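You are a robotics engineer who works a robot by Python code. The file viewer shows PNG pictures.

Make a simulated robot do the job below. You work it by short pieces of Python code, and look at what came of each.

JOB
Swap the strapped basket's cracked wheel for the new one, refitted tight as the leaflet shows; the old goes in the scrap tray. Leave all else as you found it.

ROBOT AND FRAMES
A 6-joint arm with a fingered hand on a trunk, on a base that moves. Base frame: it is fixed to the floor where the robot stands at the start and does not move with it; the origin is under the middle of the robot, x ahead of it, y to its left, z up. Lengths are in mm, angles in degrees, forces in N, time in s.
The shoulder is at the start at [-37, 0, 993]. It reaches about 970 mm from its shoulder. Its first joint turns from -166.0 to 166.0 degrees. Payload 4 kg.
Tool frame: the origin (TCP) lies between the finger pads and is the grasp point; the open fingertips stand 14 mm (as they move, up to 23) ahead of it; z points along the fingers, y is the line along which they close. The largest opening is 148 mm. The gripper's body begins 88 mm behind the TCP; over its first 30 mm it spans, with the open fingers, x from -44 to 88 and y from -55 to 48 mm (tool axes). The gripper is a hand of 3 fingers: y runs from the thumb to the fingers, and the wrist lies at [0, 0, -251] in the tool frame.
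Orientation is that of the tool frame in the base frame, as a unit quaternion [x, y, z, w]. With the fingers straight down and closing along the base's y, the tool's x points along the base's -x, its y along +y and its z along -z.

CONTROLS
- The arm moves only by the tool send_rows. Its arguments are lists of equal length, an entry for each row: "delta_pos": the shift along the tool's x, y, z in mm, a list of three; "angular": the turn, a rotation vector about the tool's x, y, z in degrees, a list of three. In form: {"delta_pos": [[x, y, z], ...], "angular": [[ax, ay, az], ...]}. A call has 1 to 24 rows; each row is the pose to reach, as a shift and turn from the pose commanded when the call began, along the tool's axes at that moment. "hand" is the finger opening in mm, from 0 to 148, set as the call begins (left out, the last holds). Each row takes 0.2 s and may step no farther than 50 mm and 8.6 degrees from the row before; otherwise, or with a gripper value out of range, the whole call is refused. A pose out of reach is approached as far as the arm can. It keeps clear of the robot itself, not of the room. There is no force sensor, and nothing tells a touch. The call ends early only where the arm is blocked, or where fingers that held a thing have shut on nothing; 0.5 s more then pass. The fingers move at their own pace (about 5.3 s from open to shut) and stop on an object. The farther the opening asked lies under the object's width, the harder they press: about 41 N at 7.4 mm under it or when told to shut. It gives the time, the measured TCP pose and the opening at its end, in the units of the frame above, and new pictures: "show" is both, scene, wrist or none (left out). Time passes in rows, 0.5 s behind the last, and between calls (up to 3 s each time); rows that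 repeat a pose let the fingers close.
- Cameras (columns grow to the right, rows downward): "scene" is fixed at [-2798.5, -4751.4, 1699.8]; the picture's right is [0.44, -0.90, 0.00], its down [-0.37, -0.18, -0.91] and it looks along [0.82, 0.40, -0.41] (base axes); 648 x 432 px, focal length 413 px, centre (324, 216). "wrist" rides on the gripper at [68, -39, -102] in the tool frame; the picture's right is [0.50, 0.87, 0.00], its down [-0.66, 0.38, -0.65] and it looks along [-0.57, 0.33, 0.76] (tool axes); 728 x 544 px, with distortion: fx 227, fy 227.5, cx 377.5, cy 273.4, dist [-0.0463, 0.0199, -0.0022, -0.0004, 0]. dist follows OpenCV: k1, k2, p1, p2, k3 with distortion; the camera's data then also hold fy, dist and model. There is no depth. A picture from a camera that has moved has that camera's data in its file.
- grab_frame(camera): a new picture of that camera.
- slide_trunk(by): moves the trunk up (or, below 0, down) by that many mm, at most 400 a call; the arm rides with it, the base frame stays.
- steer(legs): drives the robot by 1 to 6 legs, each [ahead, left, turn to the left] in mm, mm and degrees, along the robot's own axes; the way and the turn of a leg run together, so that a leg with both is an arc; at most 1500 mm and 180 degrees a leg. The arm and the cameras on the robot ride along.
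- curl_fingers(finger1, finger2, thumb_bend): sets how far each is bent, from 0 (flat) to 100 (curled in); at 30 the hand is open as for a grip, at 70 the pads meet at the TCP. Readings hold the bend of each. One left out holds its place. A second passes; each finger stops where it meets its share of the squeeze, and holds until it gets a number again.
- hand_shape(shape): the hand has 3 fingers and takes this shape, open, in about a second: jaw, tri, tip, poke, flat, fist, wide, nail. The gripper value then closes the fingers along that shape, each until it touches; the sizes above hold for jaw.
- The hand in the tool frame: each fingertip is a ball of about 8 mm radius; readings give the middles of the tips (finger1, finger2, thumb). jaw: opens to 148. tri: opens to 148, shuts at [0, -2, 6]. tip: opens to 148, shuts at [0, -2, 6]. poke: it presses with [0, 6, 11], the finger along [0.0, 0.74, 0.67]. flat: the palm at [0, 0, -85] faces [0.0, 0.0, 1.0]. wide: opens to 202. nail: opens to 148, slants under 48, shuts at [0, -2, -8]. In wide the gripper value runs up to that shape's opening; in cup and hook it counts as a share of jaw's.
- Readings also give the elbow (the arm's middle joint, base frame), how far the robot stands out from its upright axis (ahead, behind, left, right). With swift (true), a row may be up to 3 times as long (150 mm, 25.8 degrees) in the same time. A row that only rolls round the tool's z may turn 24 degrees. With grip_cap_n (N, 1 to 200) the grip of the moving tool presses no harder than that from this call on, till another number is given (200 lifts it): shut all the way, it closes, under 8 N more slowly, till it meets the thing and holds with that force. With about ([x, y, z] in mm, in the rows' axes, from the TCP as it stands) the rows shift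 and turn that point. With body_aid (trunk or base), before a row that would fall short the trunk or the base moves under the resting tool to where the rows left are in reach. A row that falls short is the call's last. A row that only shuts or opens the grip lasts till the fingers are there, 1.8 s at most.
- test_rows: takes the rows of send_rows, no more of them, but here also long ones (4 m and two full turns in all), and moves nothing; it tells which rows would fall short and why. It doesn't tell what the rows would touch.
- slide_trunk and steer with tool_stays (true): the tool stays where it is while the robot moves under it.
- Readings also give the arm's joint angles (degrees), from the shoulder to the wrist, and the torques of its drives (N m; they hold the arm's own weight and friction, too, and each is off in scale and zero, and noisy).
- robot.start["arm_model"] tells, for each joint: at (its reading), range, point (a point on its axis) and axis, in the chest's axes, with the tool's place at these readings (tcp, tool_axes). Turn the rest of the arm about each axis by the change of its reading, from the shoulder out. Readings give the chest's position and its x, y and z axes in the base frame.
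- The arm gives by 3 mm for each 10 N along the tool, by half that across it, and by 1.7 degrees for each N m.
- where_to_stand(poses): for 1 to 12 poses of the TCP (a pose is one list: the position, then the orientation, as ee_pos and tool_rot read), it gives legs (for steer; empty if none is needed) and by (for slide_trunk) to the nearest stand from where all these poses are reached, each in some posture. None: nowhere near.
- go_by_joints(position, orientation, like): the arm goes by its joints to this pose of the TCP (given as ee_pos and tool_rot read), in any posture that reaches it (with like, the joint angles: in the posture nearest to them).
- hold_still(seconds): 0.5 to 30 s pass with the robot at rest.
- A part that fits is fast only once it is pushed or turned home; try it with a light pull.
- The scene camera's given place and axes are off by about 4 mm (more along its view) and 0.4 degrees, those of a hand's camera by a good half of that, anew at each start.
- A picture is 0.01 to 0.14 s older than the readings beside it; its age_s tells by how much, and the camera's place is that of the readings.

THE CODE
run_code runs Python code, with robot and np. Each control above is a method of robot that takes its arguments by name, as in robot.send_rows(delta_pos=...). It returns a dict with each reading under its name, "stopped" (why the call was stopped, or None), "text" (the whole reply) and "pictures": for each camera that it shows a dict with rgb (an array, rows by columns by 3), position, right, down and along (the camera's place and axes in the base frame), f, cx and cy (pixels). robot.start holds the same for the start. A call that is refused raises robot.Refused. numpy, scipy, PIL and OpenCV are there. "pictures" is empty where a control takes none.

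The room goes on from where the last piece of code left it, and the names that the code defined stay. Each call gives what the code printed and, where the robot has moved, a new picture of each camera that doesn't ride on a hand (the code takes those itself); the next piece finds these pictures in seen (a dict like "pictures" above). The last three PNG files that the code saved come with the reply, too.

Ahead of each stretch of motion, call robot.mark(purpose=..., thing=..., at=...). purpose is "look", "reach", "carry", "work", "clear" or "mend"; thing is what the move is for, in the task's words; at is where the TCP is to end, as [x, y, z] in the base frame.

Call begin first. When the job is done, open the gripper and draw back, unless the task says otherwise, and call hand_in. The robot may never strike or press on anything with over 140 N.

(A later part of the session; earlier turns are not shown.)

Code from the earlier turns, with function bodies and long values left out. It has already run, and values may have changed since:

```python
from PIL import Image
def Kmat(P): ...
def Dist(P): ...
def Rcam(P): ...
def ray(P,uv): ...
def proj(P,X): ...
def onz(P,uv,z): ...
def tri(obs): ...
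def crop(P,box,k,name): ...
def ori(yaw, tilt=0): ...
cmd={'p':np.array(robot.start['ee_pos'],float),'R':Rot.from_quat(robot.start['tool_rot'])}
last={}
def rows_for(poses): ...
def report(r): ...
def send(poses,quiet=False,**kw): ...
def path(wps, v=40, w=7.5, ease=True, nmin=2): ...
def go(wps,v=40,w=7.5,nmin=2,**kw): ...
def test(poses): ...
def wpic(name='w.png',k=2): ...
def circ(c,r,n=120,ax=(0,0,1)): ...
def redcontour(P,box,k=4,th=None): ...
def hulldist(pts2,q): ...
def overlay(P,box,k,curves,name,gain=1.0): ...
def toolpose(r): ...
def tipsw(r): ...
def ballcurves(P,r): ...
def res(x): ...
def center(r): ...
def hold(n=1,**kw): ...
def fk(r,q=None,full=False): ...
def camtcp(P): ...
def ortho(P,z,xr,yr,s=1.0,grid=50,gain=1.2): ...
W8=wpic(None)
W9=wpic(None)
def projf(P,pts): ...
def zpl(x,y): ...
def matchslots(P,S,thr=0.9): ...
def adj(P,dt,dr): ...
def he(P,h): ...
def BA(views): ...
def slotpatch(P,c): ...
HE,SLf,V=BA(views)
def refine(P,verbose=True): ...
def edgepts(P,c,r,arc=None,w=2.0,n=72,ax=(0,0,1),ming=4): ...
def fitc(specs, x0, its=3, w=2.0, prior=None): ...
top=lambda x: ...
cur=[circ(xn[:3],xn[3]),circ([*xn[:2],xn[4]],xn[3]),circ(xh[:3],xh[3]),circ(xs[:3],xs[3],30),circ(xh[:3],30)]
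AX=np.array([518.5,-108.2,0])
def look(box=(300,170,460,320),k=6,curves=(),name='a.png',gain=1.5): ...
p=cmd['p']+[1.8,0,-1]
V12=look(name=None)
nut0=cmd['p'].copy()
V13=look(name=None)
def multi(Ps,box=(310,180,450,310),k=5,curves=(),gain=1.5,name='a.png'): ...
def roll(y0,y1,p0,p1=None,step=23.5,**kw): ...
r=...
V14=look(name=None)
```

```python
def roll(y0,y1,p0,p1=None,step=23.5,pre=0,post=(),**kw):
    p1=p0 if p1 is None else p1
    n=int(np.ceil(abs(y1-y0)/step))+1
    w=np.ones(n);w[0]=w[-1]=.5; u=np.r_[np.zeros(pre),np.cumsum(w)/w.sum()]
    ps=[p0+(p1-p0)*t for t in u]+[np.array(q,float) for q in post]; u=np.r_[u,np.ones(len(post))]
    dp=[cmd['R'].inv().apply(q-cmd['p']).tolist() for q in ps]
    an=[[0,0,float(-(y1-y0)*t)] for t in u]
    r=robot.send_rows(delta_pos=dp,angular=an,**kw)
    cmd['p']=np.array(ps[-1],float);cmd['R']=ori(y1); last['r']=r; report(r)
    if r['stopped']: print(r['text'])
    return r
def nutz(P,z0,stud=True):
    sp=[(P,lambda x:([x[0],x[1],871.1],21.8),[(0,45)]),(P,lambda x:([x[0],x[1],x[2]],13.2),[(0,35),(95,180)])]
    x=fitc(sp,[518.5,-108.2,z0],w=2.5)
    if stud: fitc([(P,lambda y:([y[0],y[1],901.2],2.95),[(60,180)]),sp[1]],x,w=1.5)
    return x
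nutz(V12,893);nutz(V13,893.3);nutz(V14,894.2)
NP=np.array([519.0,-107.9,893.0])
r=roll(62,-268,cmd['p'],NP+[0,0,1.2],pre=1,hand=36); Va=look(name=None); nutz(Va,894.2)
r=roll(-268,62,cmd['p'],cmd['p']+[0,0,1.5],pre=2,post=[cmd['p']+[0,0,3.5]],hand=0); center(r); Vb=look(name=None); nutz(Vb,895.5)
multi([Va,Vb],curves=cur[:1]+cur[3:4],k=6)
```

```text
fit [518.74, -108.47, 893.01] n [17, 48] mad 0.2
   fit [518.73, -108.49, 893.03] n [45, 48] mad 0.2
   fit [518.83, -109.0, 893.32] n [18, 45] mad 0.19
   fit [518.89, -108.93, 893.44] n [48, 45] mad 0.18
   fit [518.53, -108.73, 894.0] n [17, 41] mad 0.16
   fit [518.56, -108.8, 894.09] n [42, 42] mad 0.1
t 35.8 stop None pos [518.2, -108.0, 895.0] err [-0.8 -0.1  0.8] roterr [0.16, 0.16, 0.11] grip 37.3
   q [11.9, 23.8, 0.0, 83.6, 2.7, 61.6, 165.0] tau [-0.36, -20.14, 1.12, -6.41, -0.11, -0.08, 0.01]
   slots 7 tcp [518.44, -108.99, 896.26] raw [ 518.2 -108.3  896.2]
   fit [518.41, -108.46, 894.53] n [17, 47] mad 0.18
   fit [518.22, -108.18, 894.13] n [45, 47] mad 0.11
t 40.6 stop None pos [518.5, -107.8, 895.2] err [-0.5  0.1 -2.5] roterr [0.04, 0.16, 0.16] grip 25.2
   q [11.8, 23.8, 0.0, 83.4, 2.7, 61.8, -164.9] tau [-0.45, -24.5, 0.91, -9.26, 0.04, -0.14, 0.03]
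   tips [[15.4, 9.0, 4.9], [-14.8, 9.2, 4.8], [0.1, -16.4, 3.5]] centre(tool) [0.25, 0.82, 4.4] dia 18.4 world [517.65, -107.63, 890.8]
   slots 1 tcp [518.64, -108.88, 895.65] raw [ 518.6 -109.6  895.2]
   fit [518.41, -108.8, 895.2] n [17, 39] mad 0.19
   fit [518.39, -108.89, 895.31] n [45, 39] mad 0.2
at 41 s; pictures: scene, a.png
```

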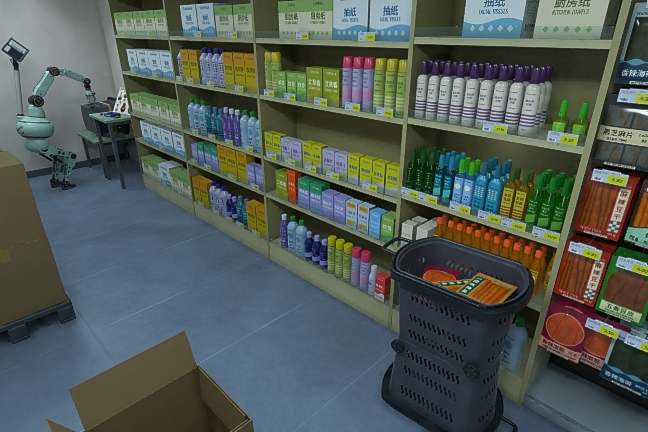

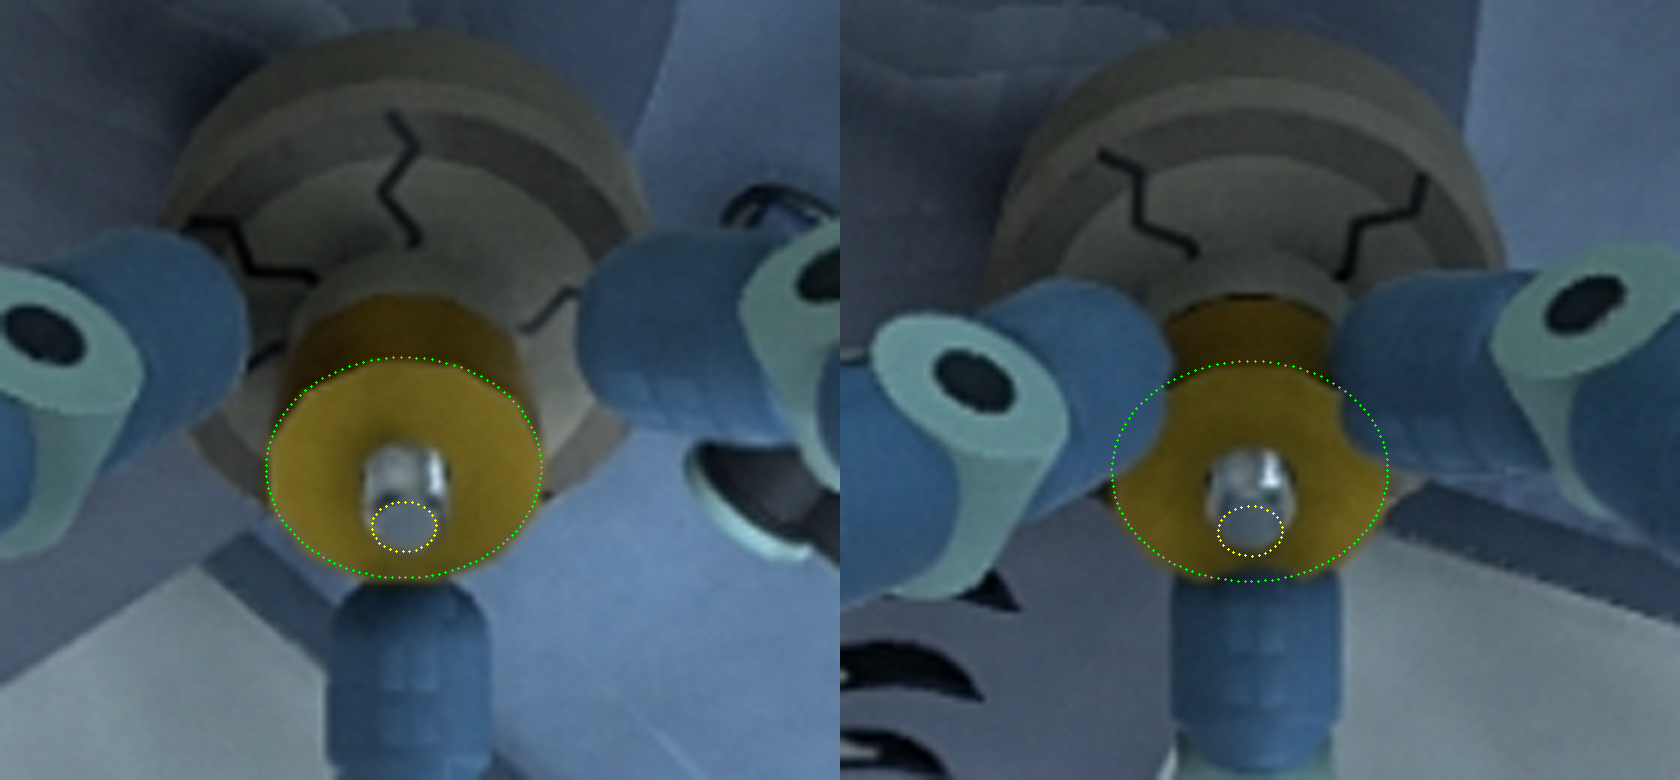

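```python
def unscrew(k):
    global Va,Vb
    z=1.146*k
    r=roll(62,-268,cmd['p'],NP+[0,0,z-0.7],pre=1,hand=36); Va=look(name=None); nutz(Va,893+z,False)
    r=roll(-268,62,cmd['p'],cmd['p']+[0,0,1.5],pre=2,post=[cmd['p']+[0,0,3.5]],hand=0); center(r); Vb=look(name=None); x=nutz(Vb,893+z+1.6,False)
    print('expected if threaded',893+z+1.146)
    multi([Va,Vb],curves=cur[:1]+cur[3:4],k=6)
    return x
unscrew(2)
```

```text
t 45.1 stop None pos [519.4, -108.7, 894.8] err [ 0.4 -0.8  0.2] roterr [-0.08, 0.08, -0.38] grip 36.8
   q [11.9, 23.8, 0.0, 83.6, 2.5, 61.4, 165.6] tau [-0.02, -19.17, 0.94, -6.99, -0.18, 0.04, -0.01]
   slots 7 tcp [519.02, -109.73, 895.53] raw [ 519.1 -109.4  894.5]
   fit [518.73, -108.59, 895.55] n [18, 47] mad 0.21
t 50.1 stop None pos [519.3, -108.7, 895.1] err [ 0.3 -0.8 -3. ] roterr [-0.08, 0.35, 0.1] grip 23.5
   q [11.8, 23.9, 0.0, 83.5, 2.5, 61.7, -165.0] tau [-1.03, -23.86, 0.89, -9.88, 0.15, -0.5, 0.0]
   tips [[14.2, 9.1, 5.1], [-15.6, 8.9, 4.7], [-0.3, -16.7, 4.2]] centre(tool) [-0.64, 0.47, 4.67] dia 18.3 world [519.16, -107.92, 890.43]
   slots 1 tcp [519.17, -109.47, 895.16] raw [ 518.5 -109.2  894.9]
   fit [519.11, -108.47, 896.35] n [17, 42] mad 0.18
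expected if threaded 896.438
at 50 s; pictures: scene, a.png
```

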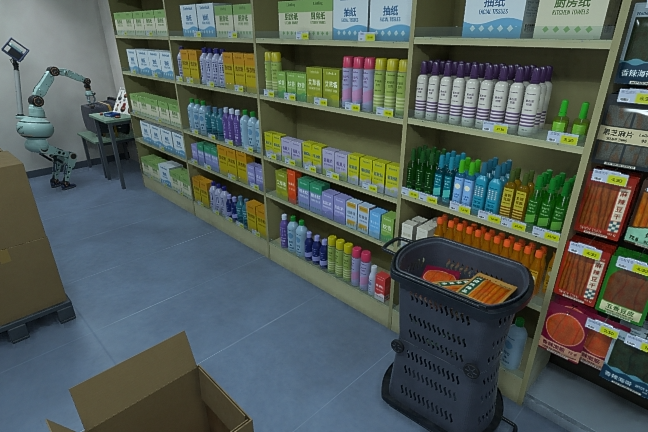

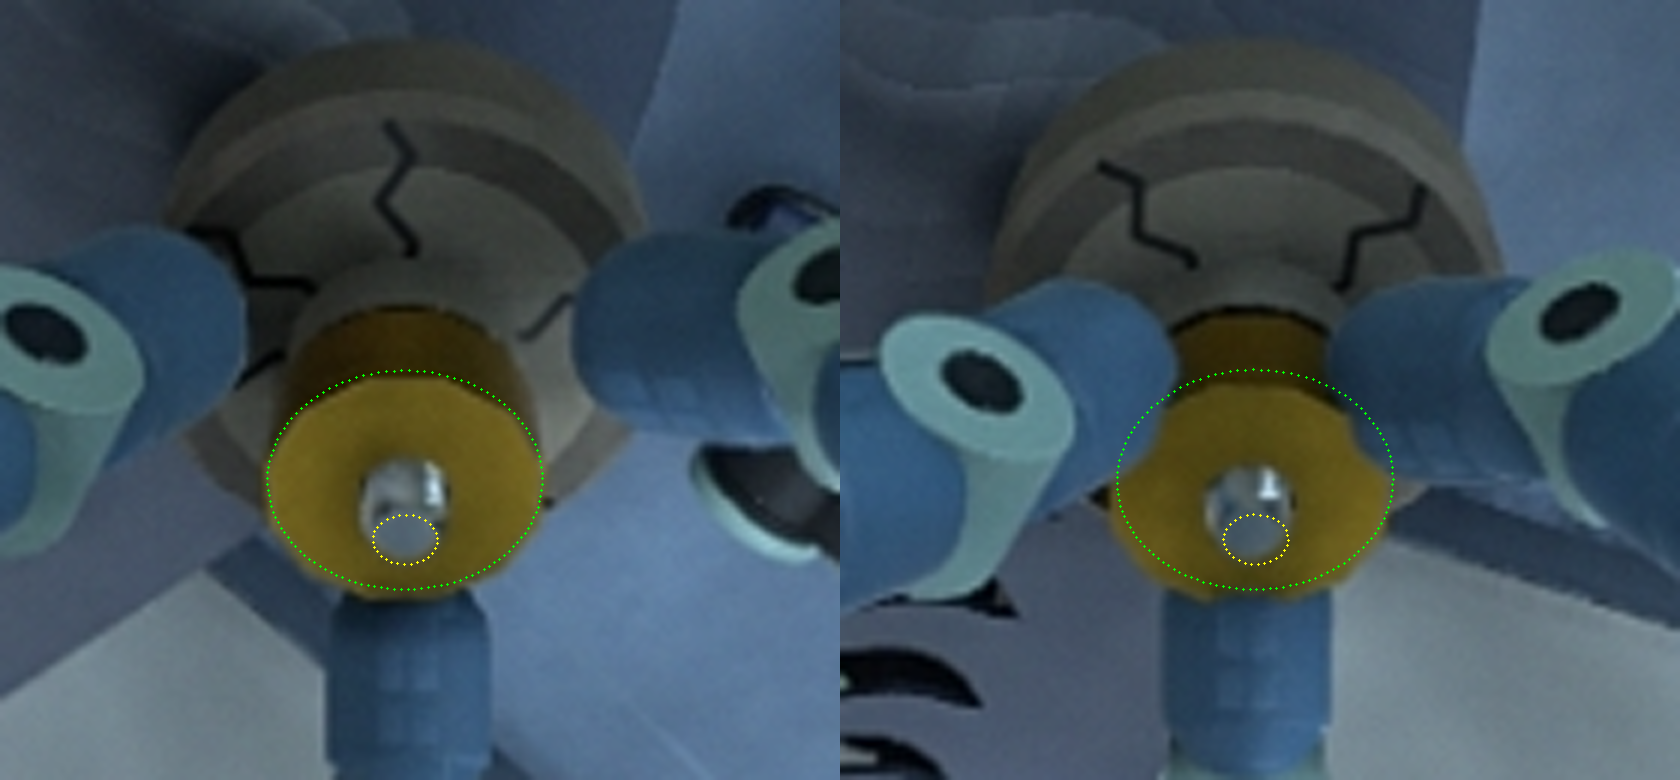

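```python
NP=np.array([518.8,-107.4,893.2])
for k in (3,4,5):
    x=unscrew(k)
    if x[2]>893+1.146*(k+1)+0.8 or last['r']['joint torques'][3]>-7.8: print('maybe free',k);break
```

```text
t 54.6 stop None pos [518.9, -107.2, 895.4] err [ 0.1  0.2 -0.5] roterr [-0.0, 0.16, -0.22] grip 35.6
   q [11.7, 23.7, 0.0, 83.4, 2.6, 61.9, 165.5] tau [0.25, -20.23, 1.07, -6.34, -0.2, 0.12, -0.02]
   slots 7 tcp [519.02, -107.94, 897.03] raw [ 517.5 -107.4  896.2]
   fit [518.82, -108.49, 896.46] n [17, 48] mad 0.18
t 59.5 stop None pos [519.0, -107.3, 895.5] err [ 0.2  0.1 -3.9] roterr [-0.37, 0.18, 0.26] grip 22.2
   q [11.6, 23.6, 0.0, 83.6, 2.1, 61.7, -164.7] tau [-0.63, -23.78, 0.75, -8.64, 0.07, 0.25, 0.03]
   tips [[14.8, 9.4, 4.7], [-15.1, 8.8, 5.3], [0.2, -16.6, 5.3]] centre(tool) [0.02, 0.6, 5.1] dia 18.4 world [518.44, -107.07, 890.4]
   slots 1 tcp [517.9, -108.84, 898.41] raw [ 517.1 -108.5  898.1]
   fit [517.53, -108.67, 898.3] n [18, 43] mad 0.19
expected if threaded 897.584
t 64.0 stop None pos [519.9, -107.6, 897.2] err [ 1.1 -0.2  0.1] roterr [0.24, -0.08, -0.46] grip 34.8
   q [12.0, 23.7, 0.0, 83.5, 3.0, 61.6, 165.2] tau [0.25, -19.2, 0.95, -6.83, -0.1, 0.1, 0.03]
   slots 6 tcp [519.86, -108.86, 897.93] raw [ 520.2 -108.6  897.6]
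   fit [519.06, -108.29, 897.7] n [17, 47] mad 0.2
t 68.9 stop None pos [521.8, -107.5, 900.2] err [ 3.  -0.1 -0.4] roterr [-0.12, 0.2, 0.1] grip 22.3
   q [11.7, 23.6, 0.0, 82.9, 2.4, 62.4, -164.7] tau [-1.21, -20.13, 0.88, -7.56, 0.35, -0.28, 0.04]
   tips [[14.2, 9.3, 5.4], [-15.9, 10.1, 4.3], [-0.3, -15.3, 4.5]] centre(tool) [-1.06, 1.72, 4.73] dia 18.1 world [520.76, -105.77, 895.47]
   no slots; tcp [ 519.3 -108.5  901.2]
   fit [518.24, -108.02, 902.71] n [17, 30] mad 0.17
expected if threaded 898.7299999999999
maybe free 4
at 69 s; pictures: scene, a.png
```

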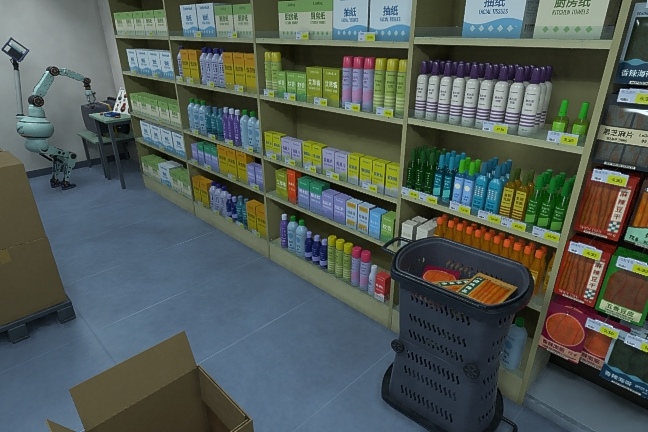

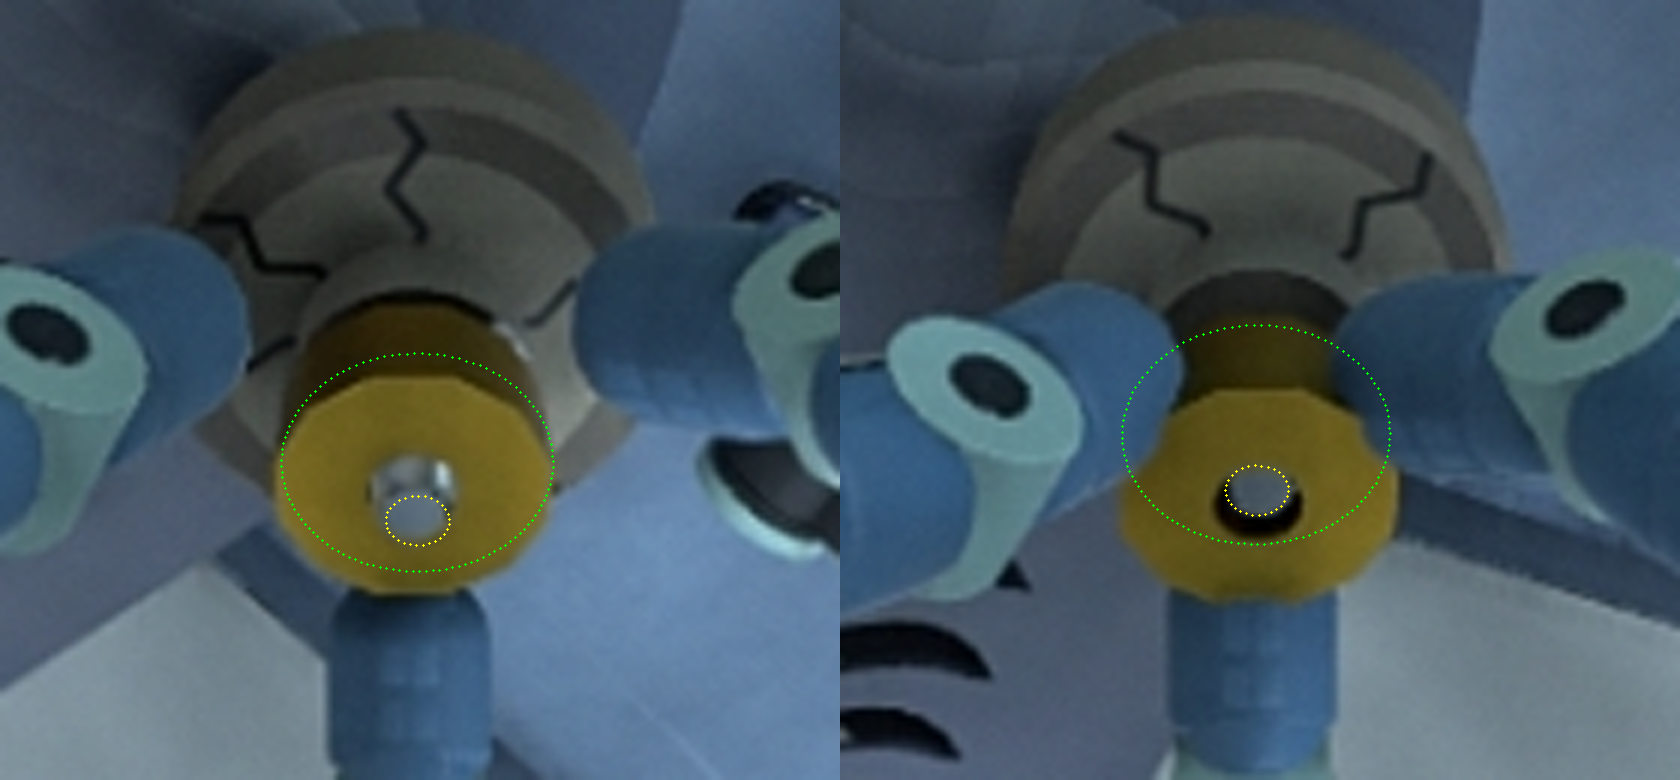

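```python
NUT=np.array([475,-360,815.5])
robot.mark(purpose='carry',thing='axle nut',at=NUT.tolist())
p=cmd['p'].copy()
r=send([(p+[0,0,d],cmd['R']) for d in (3,8,14,22,32)]); V15=look(name=None); center(r)
if r['grip_width']>15 and abs(r['ee_pos'][2]-cmd['p'][2])<4:
    r=go([([510,-170,945],ori(45)),([480,-335,880],ori(0)),(NUT+[0,0,14],ori(-10))],v=38,w=8); W16=wpic(); print(camtcp(W16))
    multi([V15,W16],box=(310,160,450,310),k=6)
```

```text
t 70.2 stop None pos [519.5, -107.1, 932.4] err [ 0.7  0.3 -0.2] roterr [-0.06, 0.1, 0.01] grip 22.3
   q [11.9, 21.7, 0.0, 80.7, 2.4, 66.5, -164.5] tau [0.27, -19.63, 0.9, -7.13, -0.13, 0.09, -0.02]
   slots 2 tcp [518.42, -108.16, 933.69] raw [ 519.8 -107.3  933.9]
   tips [[14.2, 9.3, 5.4], [-15.9, 10.1, 4.3], [-0.3, -15.3, 4.5]] centre(tool) [-1.06, 1.72, 4.73] dia 18.1 world [518.47, -105.36, 927.67]
t 73.0 stop None pos [478.7, -361.8, 828.9] err [ 3.7 -1.8 -0.6] roterr [0.02, 0.23, -0.1] grip 22.4
   q [36.5, 39.6, 0.0, 69.2, 7.6, 62.3, -119.4] tau [1.07, -23.24, 0.98, -6.37, -0.22, -0.03, -0.01]
[ 476.6 -362.7  831. ]
at 73 s; pictures: scene, w.png, a.png
```

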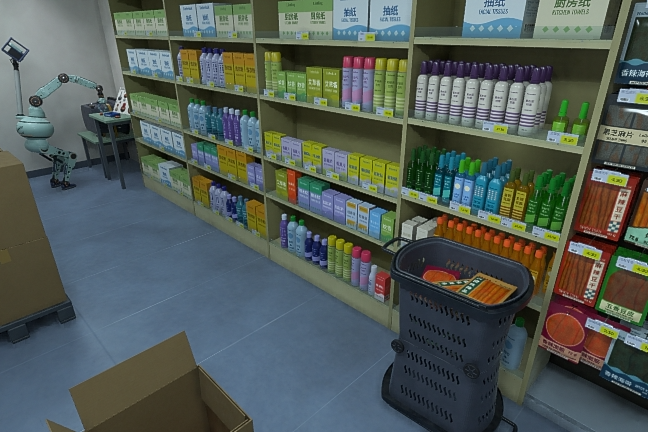

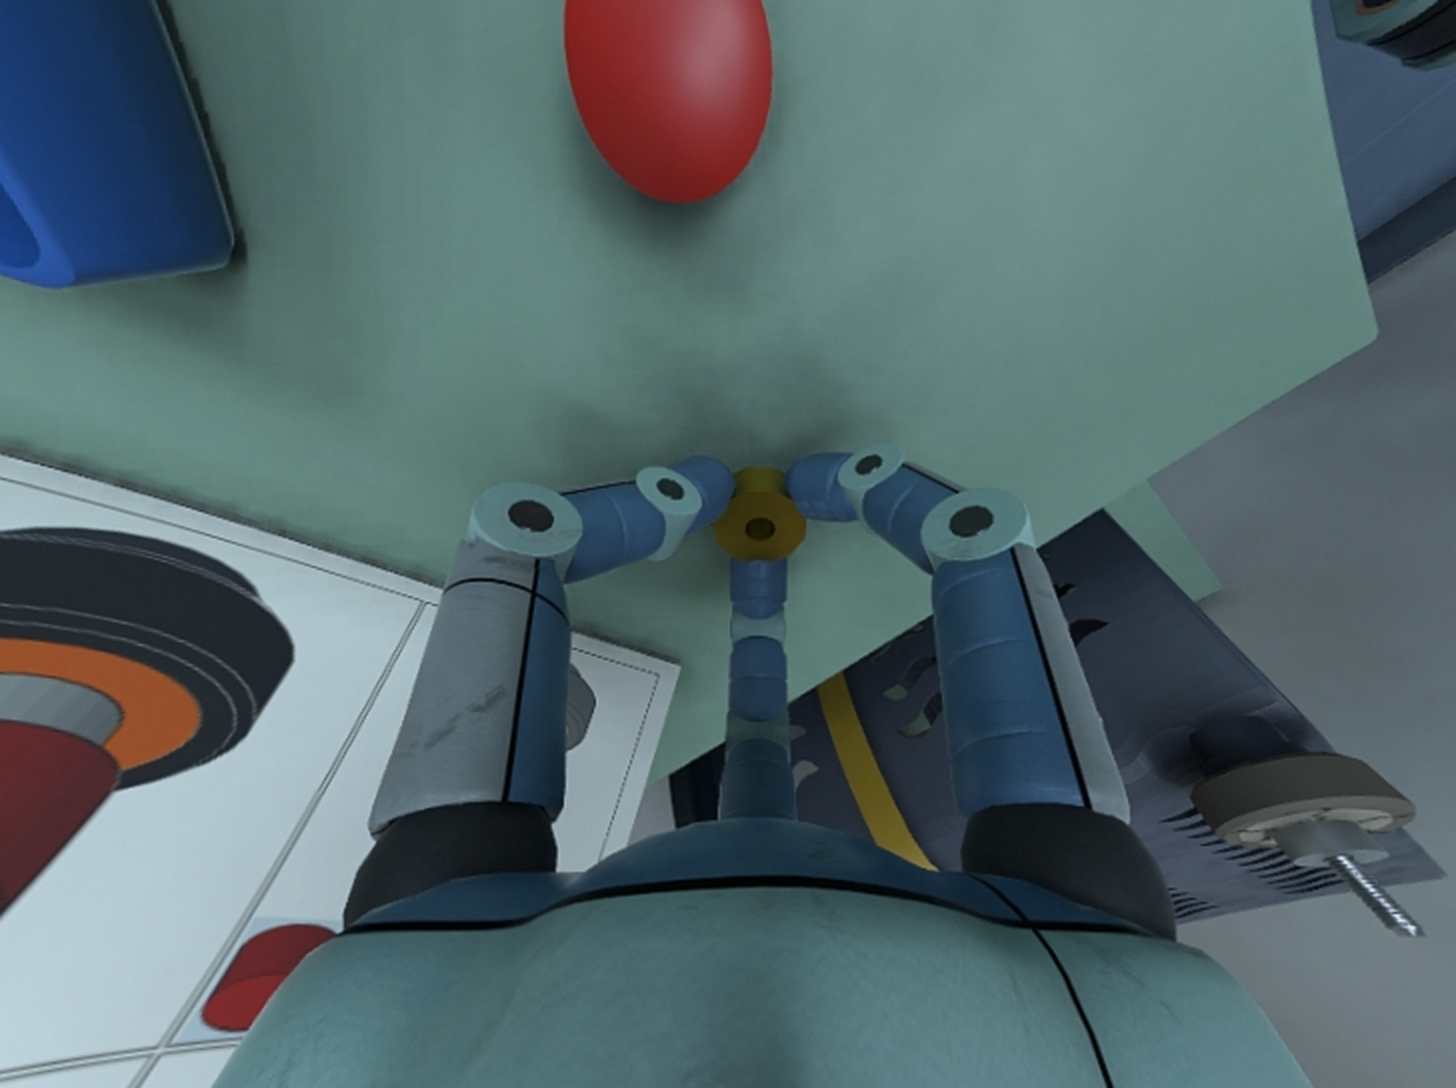

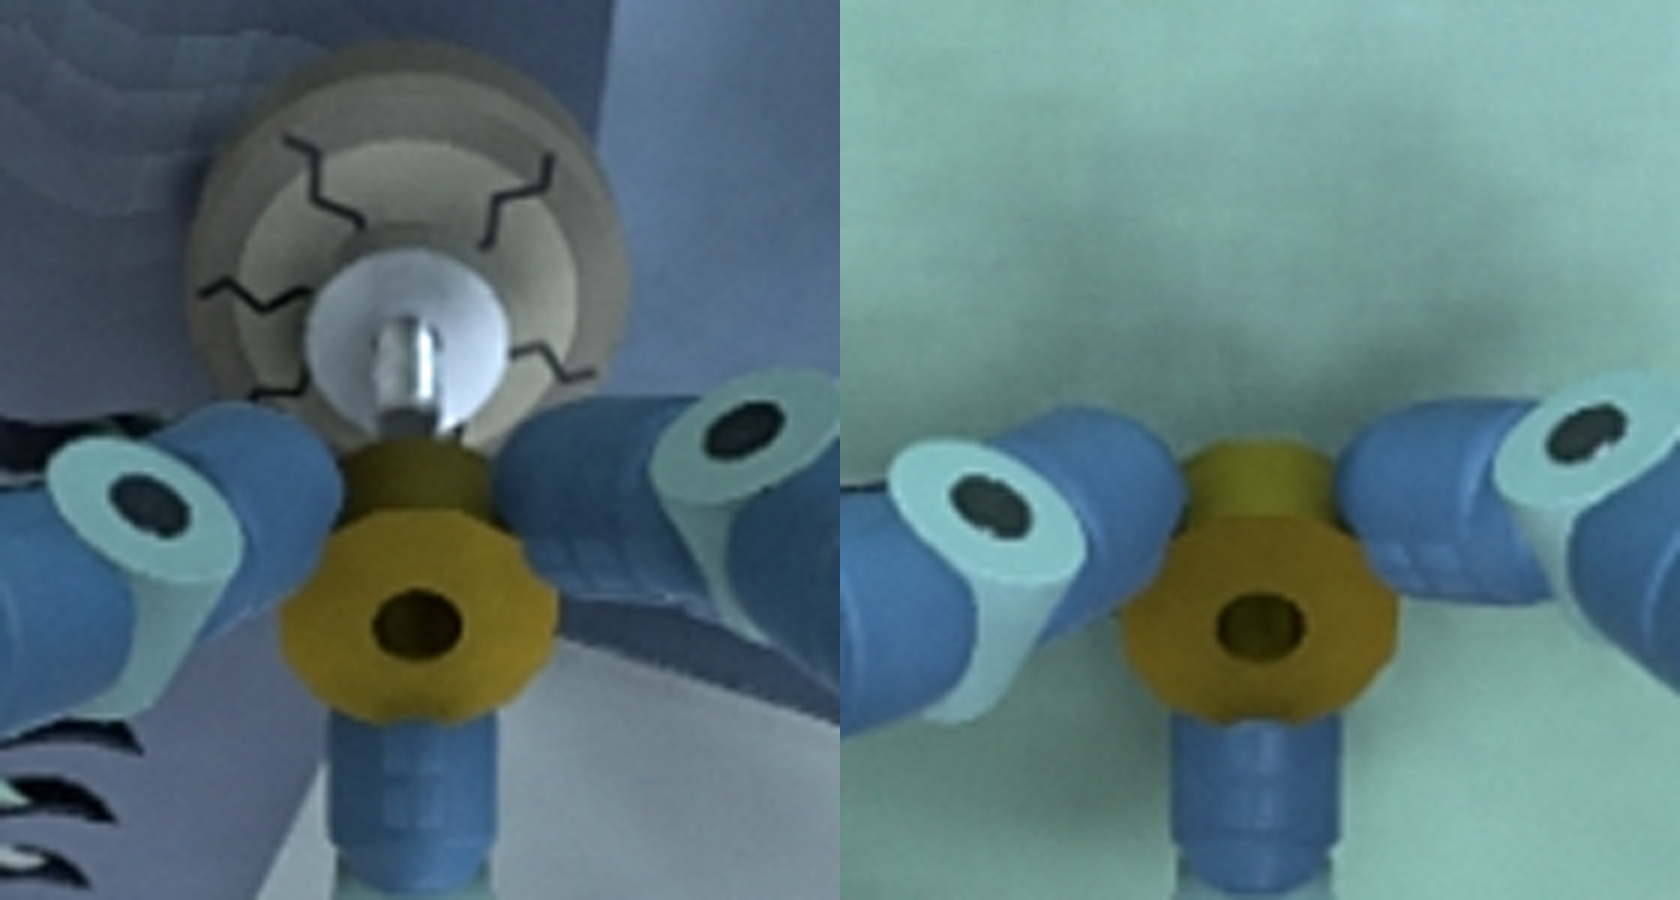

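```python
r=send([(NUT+[0,0,d],cmd['R']) for d in (8,2,-1.5)]); W17=wpic(None); print(camtcp(W17))
robot.mark(purpose='clear',thing='axle nut',at=(NUT+[0,0,35]).tolist())
r=send([(NUT+[0,0,d],cmd['R']) for d in (-1.5,0,6,18,35)],hand=44); center(r); W18=wpic(None); print(camtcp(W18))
multi([W17,W18],box=(310,160,450,310),k=6)
V16=he(W16,HE)
xsp=fitc([(V15,lambda x:([x[0],x[1],871.1],21.8),[(0,90)]),(V15,top,[(0,140)])],[518.5,-108.3,881,13])
cur2=[circ([518.5,-108.3,881],13),circ([518.5,-108.3,871],13),circ([518.5,-108.3,869],28),circ([518.5,-108.3,851],28),circ([518.5,-108.3,901.2],3,20)]
overlay(V16,(580,345,728,480),8,cur2,'b.png',1.6);
```

```text
t 73.9 stop None pos [476.0, -360.1, 814.2] err [ 1.  -0.1  0.2] roterr [-0.09, 0.24, 0.02] grip 22.2
   q [36.3, 40.4, 0.0, 70.5, 7.6, 60.2, -119.6] tau [1.61, -23.27, 1.07, -6.55, -0.16, 0.06, 0.01]
[ 475.8 -361.4  816. ]
t 75.9 stop None pos [474.4, -359.7, 850.6] err [-0.6  0.3  0.1] roterr [-0.1, 0.12, 0.02] grip 46.1
   q [36.7, 37.6, 0.0, 69.4, 7.4, 64.0, -119.4] tau [1.62, -21.62, 0.89, -6.71, -0.19, 0.09, 0.02]
   tips [[26.8, 15.6, 6.3], [-26.2, 14.3, 6.0], [0.2, -30.0, 6.7]] centre(tool) [0.66, 0.29, 6.33] dia 44.6 world [473.79, -359.31, 844.27]
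[ 474.3 -359.1  852.3]
   fit [518.34, -108.17, 881.25, 12.55] n [34, 56] mad 0.1
at 76 s; pictures: scene, a.png, b.png
```

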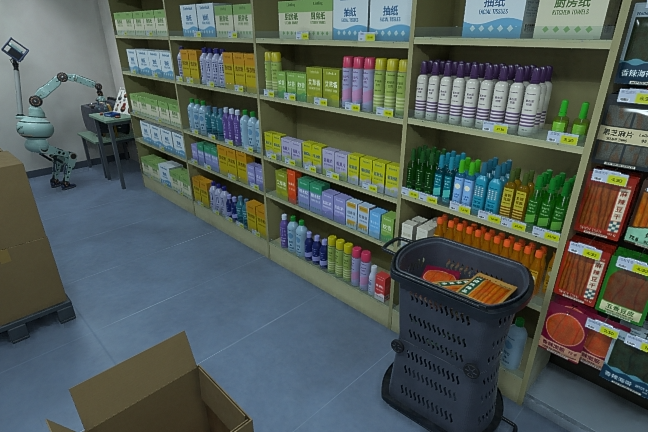

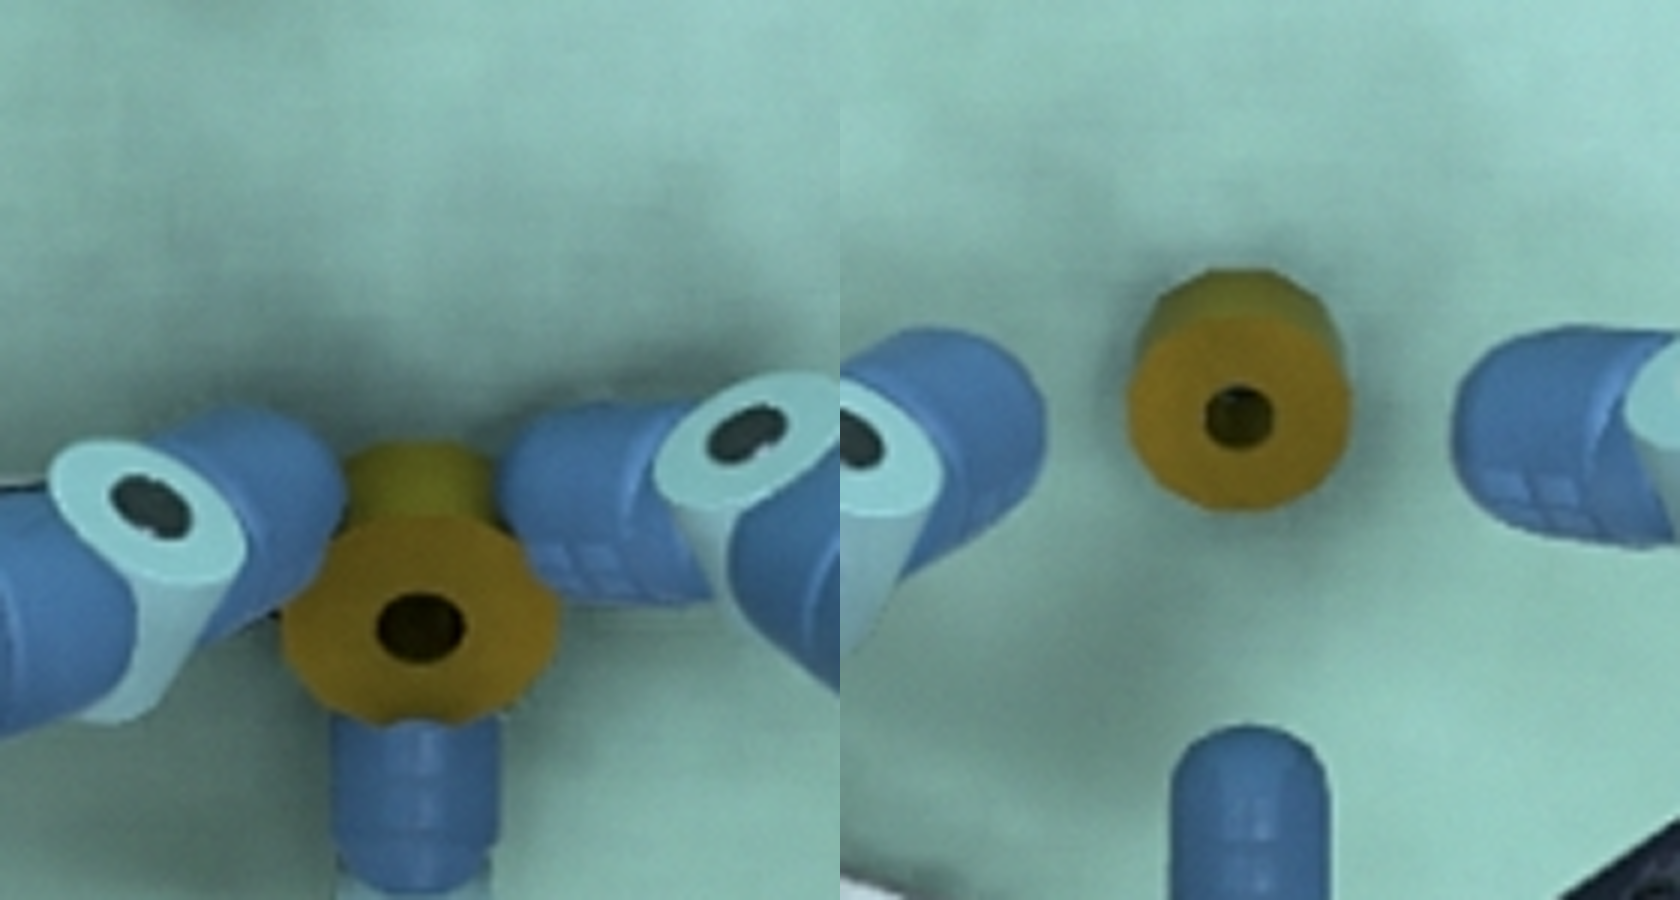

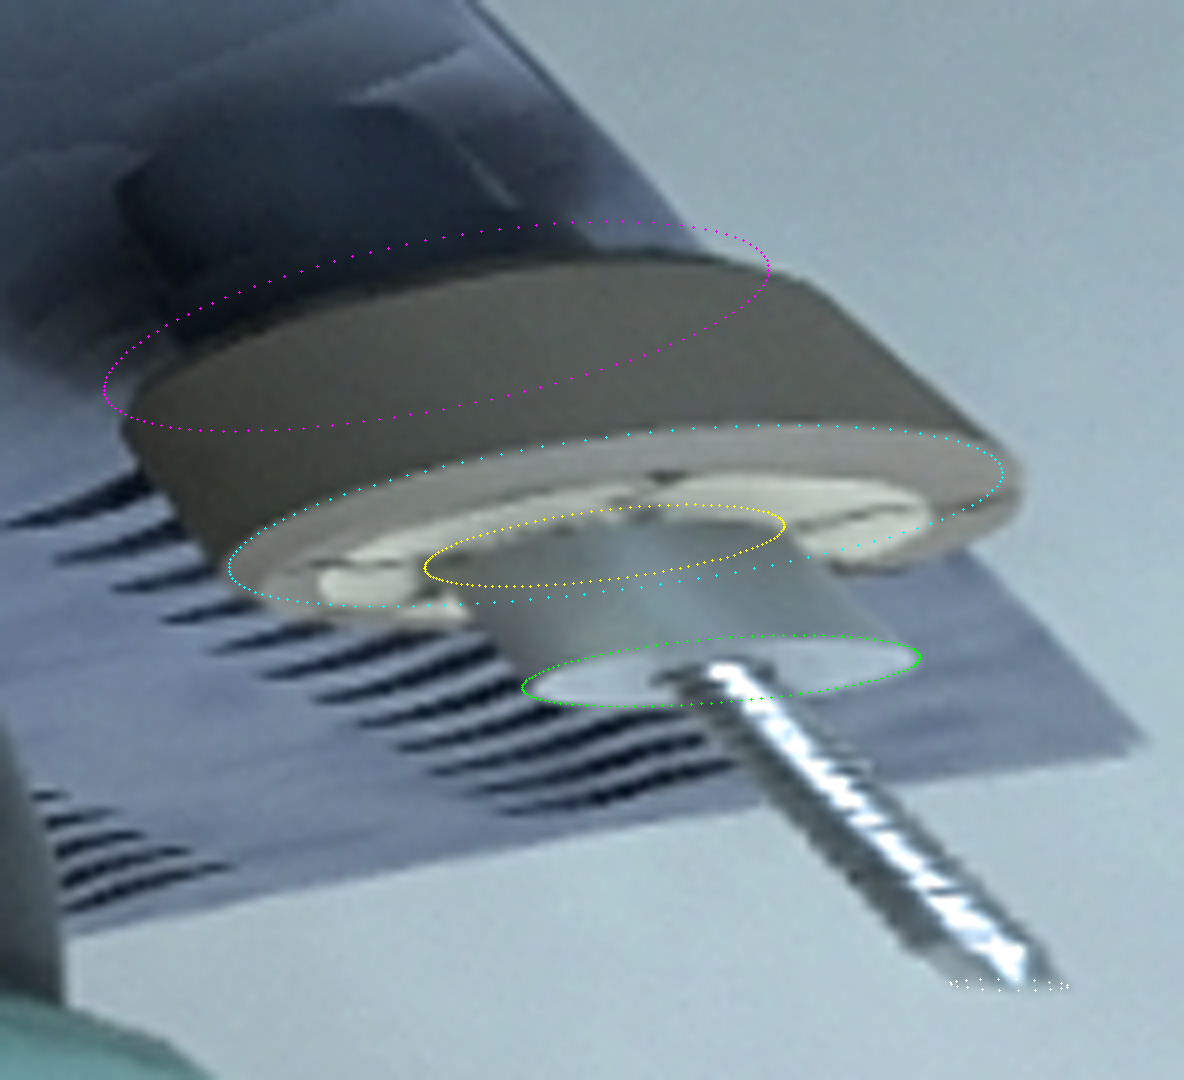

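```python
V8,V9,V17,V18=[he(P,HE) for P in (W8,W9,W17,W18)]
xcap=fitc([(P,lambda x:(x[:3],17.85),None) for P in (V9,V8,V16,V17,V18)],list(onz(V9,(372,226.5),820.5)),w=4,its=4)
xnut=fitc([(V18,lambda x:([x[0],x[1],xcap[2]-20.4+12],13.2),None)],list(onz(V18,(376,228.5),812)[:2]),w=3)
robot.mark(purpose='reach',thing='spacer',at=[518.5,-108.3,886])
r=go([([480,-335,895],ori(-16)),([508,-170,940],ori(-50)),(AX+[0,0,922],ori(-65))],v=36,w=8,hand=40); V19=look(name=None)
multi([V19],box=(310,160,450,310),k=6,curves=cur2[:1]+cur2[4:])
```

```text
fit [397.54, -406.23, 822.34] n [71, 72, 19, 14, 43] mad 0.41
   fit [476.48, -359.36] n [69] mad 0.19
t 78.6 stop None pos [518.0, -106.4, 919.8] err [-0.5  1.8 -2.2] roterr [0.04, -0.16, -0.09] grip 40.3
   q [11.8, 22.1, 0.0, 82.1, 2.6, 64.5, -37.6] tau [-0.75, -19.41, 1.0, -6.26, -0.12, 0.05, 0.04]
   slots 7 tcp [518.32, -106.68, 920.61] raw [ 517.9 -106.2  920.9]
at 79 s; pictures: scene, a.png
```

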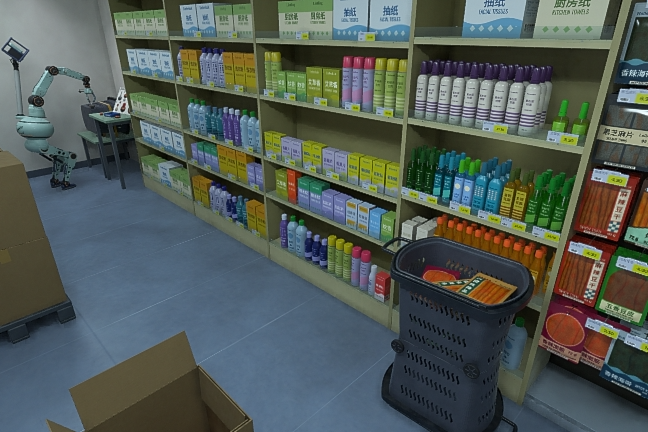

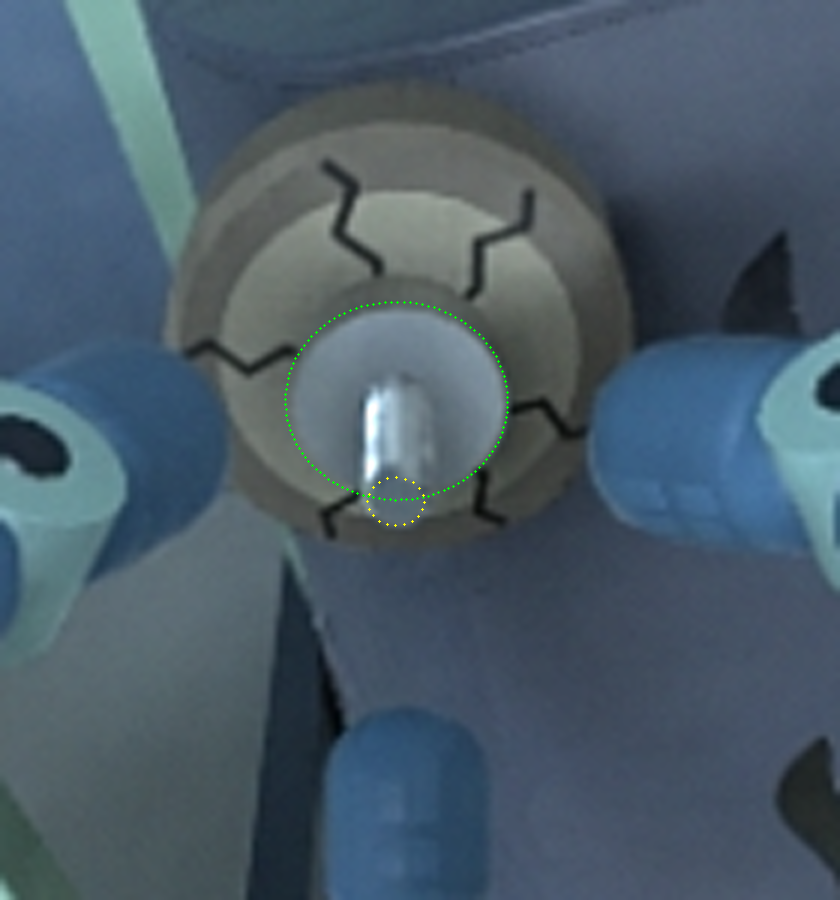

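```python
r=send([(AX+[0,-0.3,z],cmd['R']) for z in (915,903,893,888,886)],hand=33); center(r); V20=look(name=None)
multi([V20],box=(310,170,450,320),k=7,curves=cur2[:1]+cur2[4:])
```

```text
t 79.9 stop None pos [518.5, -108.2, 887.4] err [0.  0.3 1.4] roterr [-0.16, -0.04, -0.09] grip 32.8
   q [11.8, 24.1, 0.0, 84.7, 2.6, 59.9, -37.9] tau [-0.65, -18.93, 0.93, -6.11, -0.12, -0.01, 0.05]
   tips [[20.4, 12.7, 6.5], [-20.5, 12.2, 5.7], [0.0, -24.1, 6.5]] centre(tool) [0.1, -0.1, 6.23] dia 32.0 world [518.37, -108.17, 881.17]
   slots 6 tcp [518.09, -108.96, 886.67] raw [ 518.  -108.3  885.8]
at 80 s; pictures: scene, a.png
```

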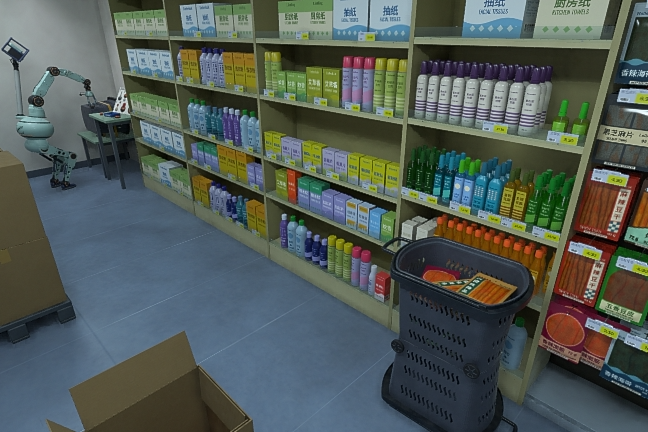

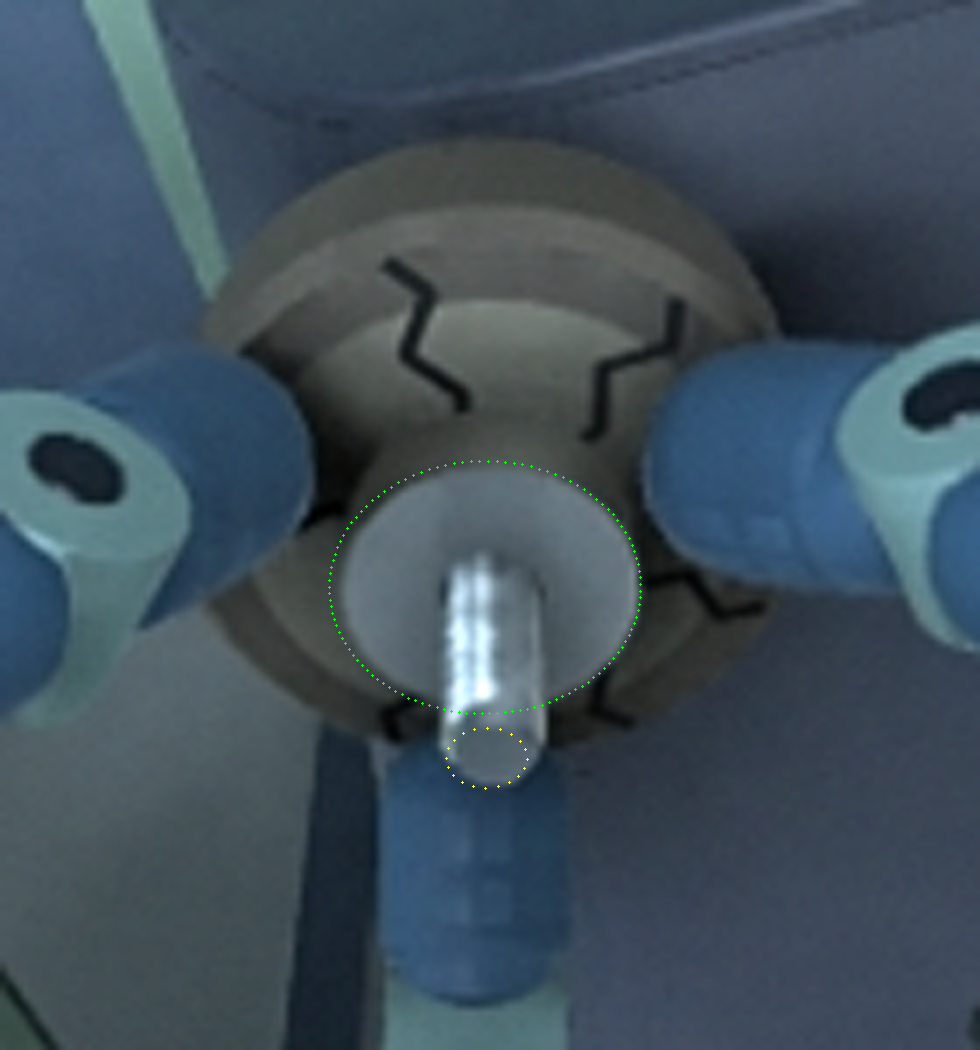

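```python
p=cmd['p']+[0,0.3,-1.3]
r=send([(p,cmd['R'])]*3,hand=0,grip_cap_n=15); center(r); V21=look(name=None)
SPC=np.array([415,-295,814.5])
robot.mark(purpose='carry',thing='spacer',at=SPC.tolist())
r=send([(p+[0,0,d],cmd['R']) for d in (3,9,16)]); center(r); V22=look(name=None)
multi([V21,V22],box=(310,170,450,320),k=6,curves=cur2[4:])
```

```text
t 81.0 stop None pos [519.9, -109.4, 885.7] err [ 1.4 -1.2  1. ] roterr [-0.12, -0.19, 0.0] grip 20.5
   q [11.8, 24.3, 0.0, 84.4, 2.6, 59.9, -37.9] tau [-0.56, -18.19, 0.8, -6.04, 0.02, -0.01, 0.05]
   tips [[17.1, 9.4, 5.7], [-15.2, 8.4, 6.1], [-0.2, -17.2, 6.4]] centre(tool) [1.2, 0.82, 6.07] dia 20.1 world [520.15, -107.98, 879.63]
   slots 6 tcp [519.33, -109.8, 886.02] raw [ 518.8 -110.7  886.7]
t 82.0 stop None pos [518.8, -108.9, 899.5] err [ 0.3 -0.7 -1.2] roterr [-0.06, -0.1, 0.0] grip 20.5
   q [11.9, 23.3, 0.0, 83.6, 2.6, 61.8, -37.9] tau [-0.35, -19.44, 0.89, -6.86, -0.12, 0.15, 0.06]
   tips [[16.2, 9.0, 5.0], [-13.7, 7.9, 5.1], [0.6, -17.0, 4.9]] centre(tool) [1.56, 0.11, 5.0] dia 18.3 world [518.25, -107.45, 894.5]
   slots 7 tcp [517.98, -109.49, 900.91] raw [ 518.6 -109.4  900.6]
at 82 s; pictures: scene, a.png
```

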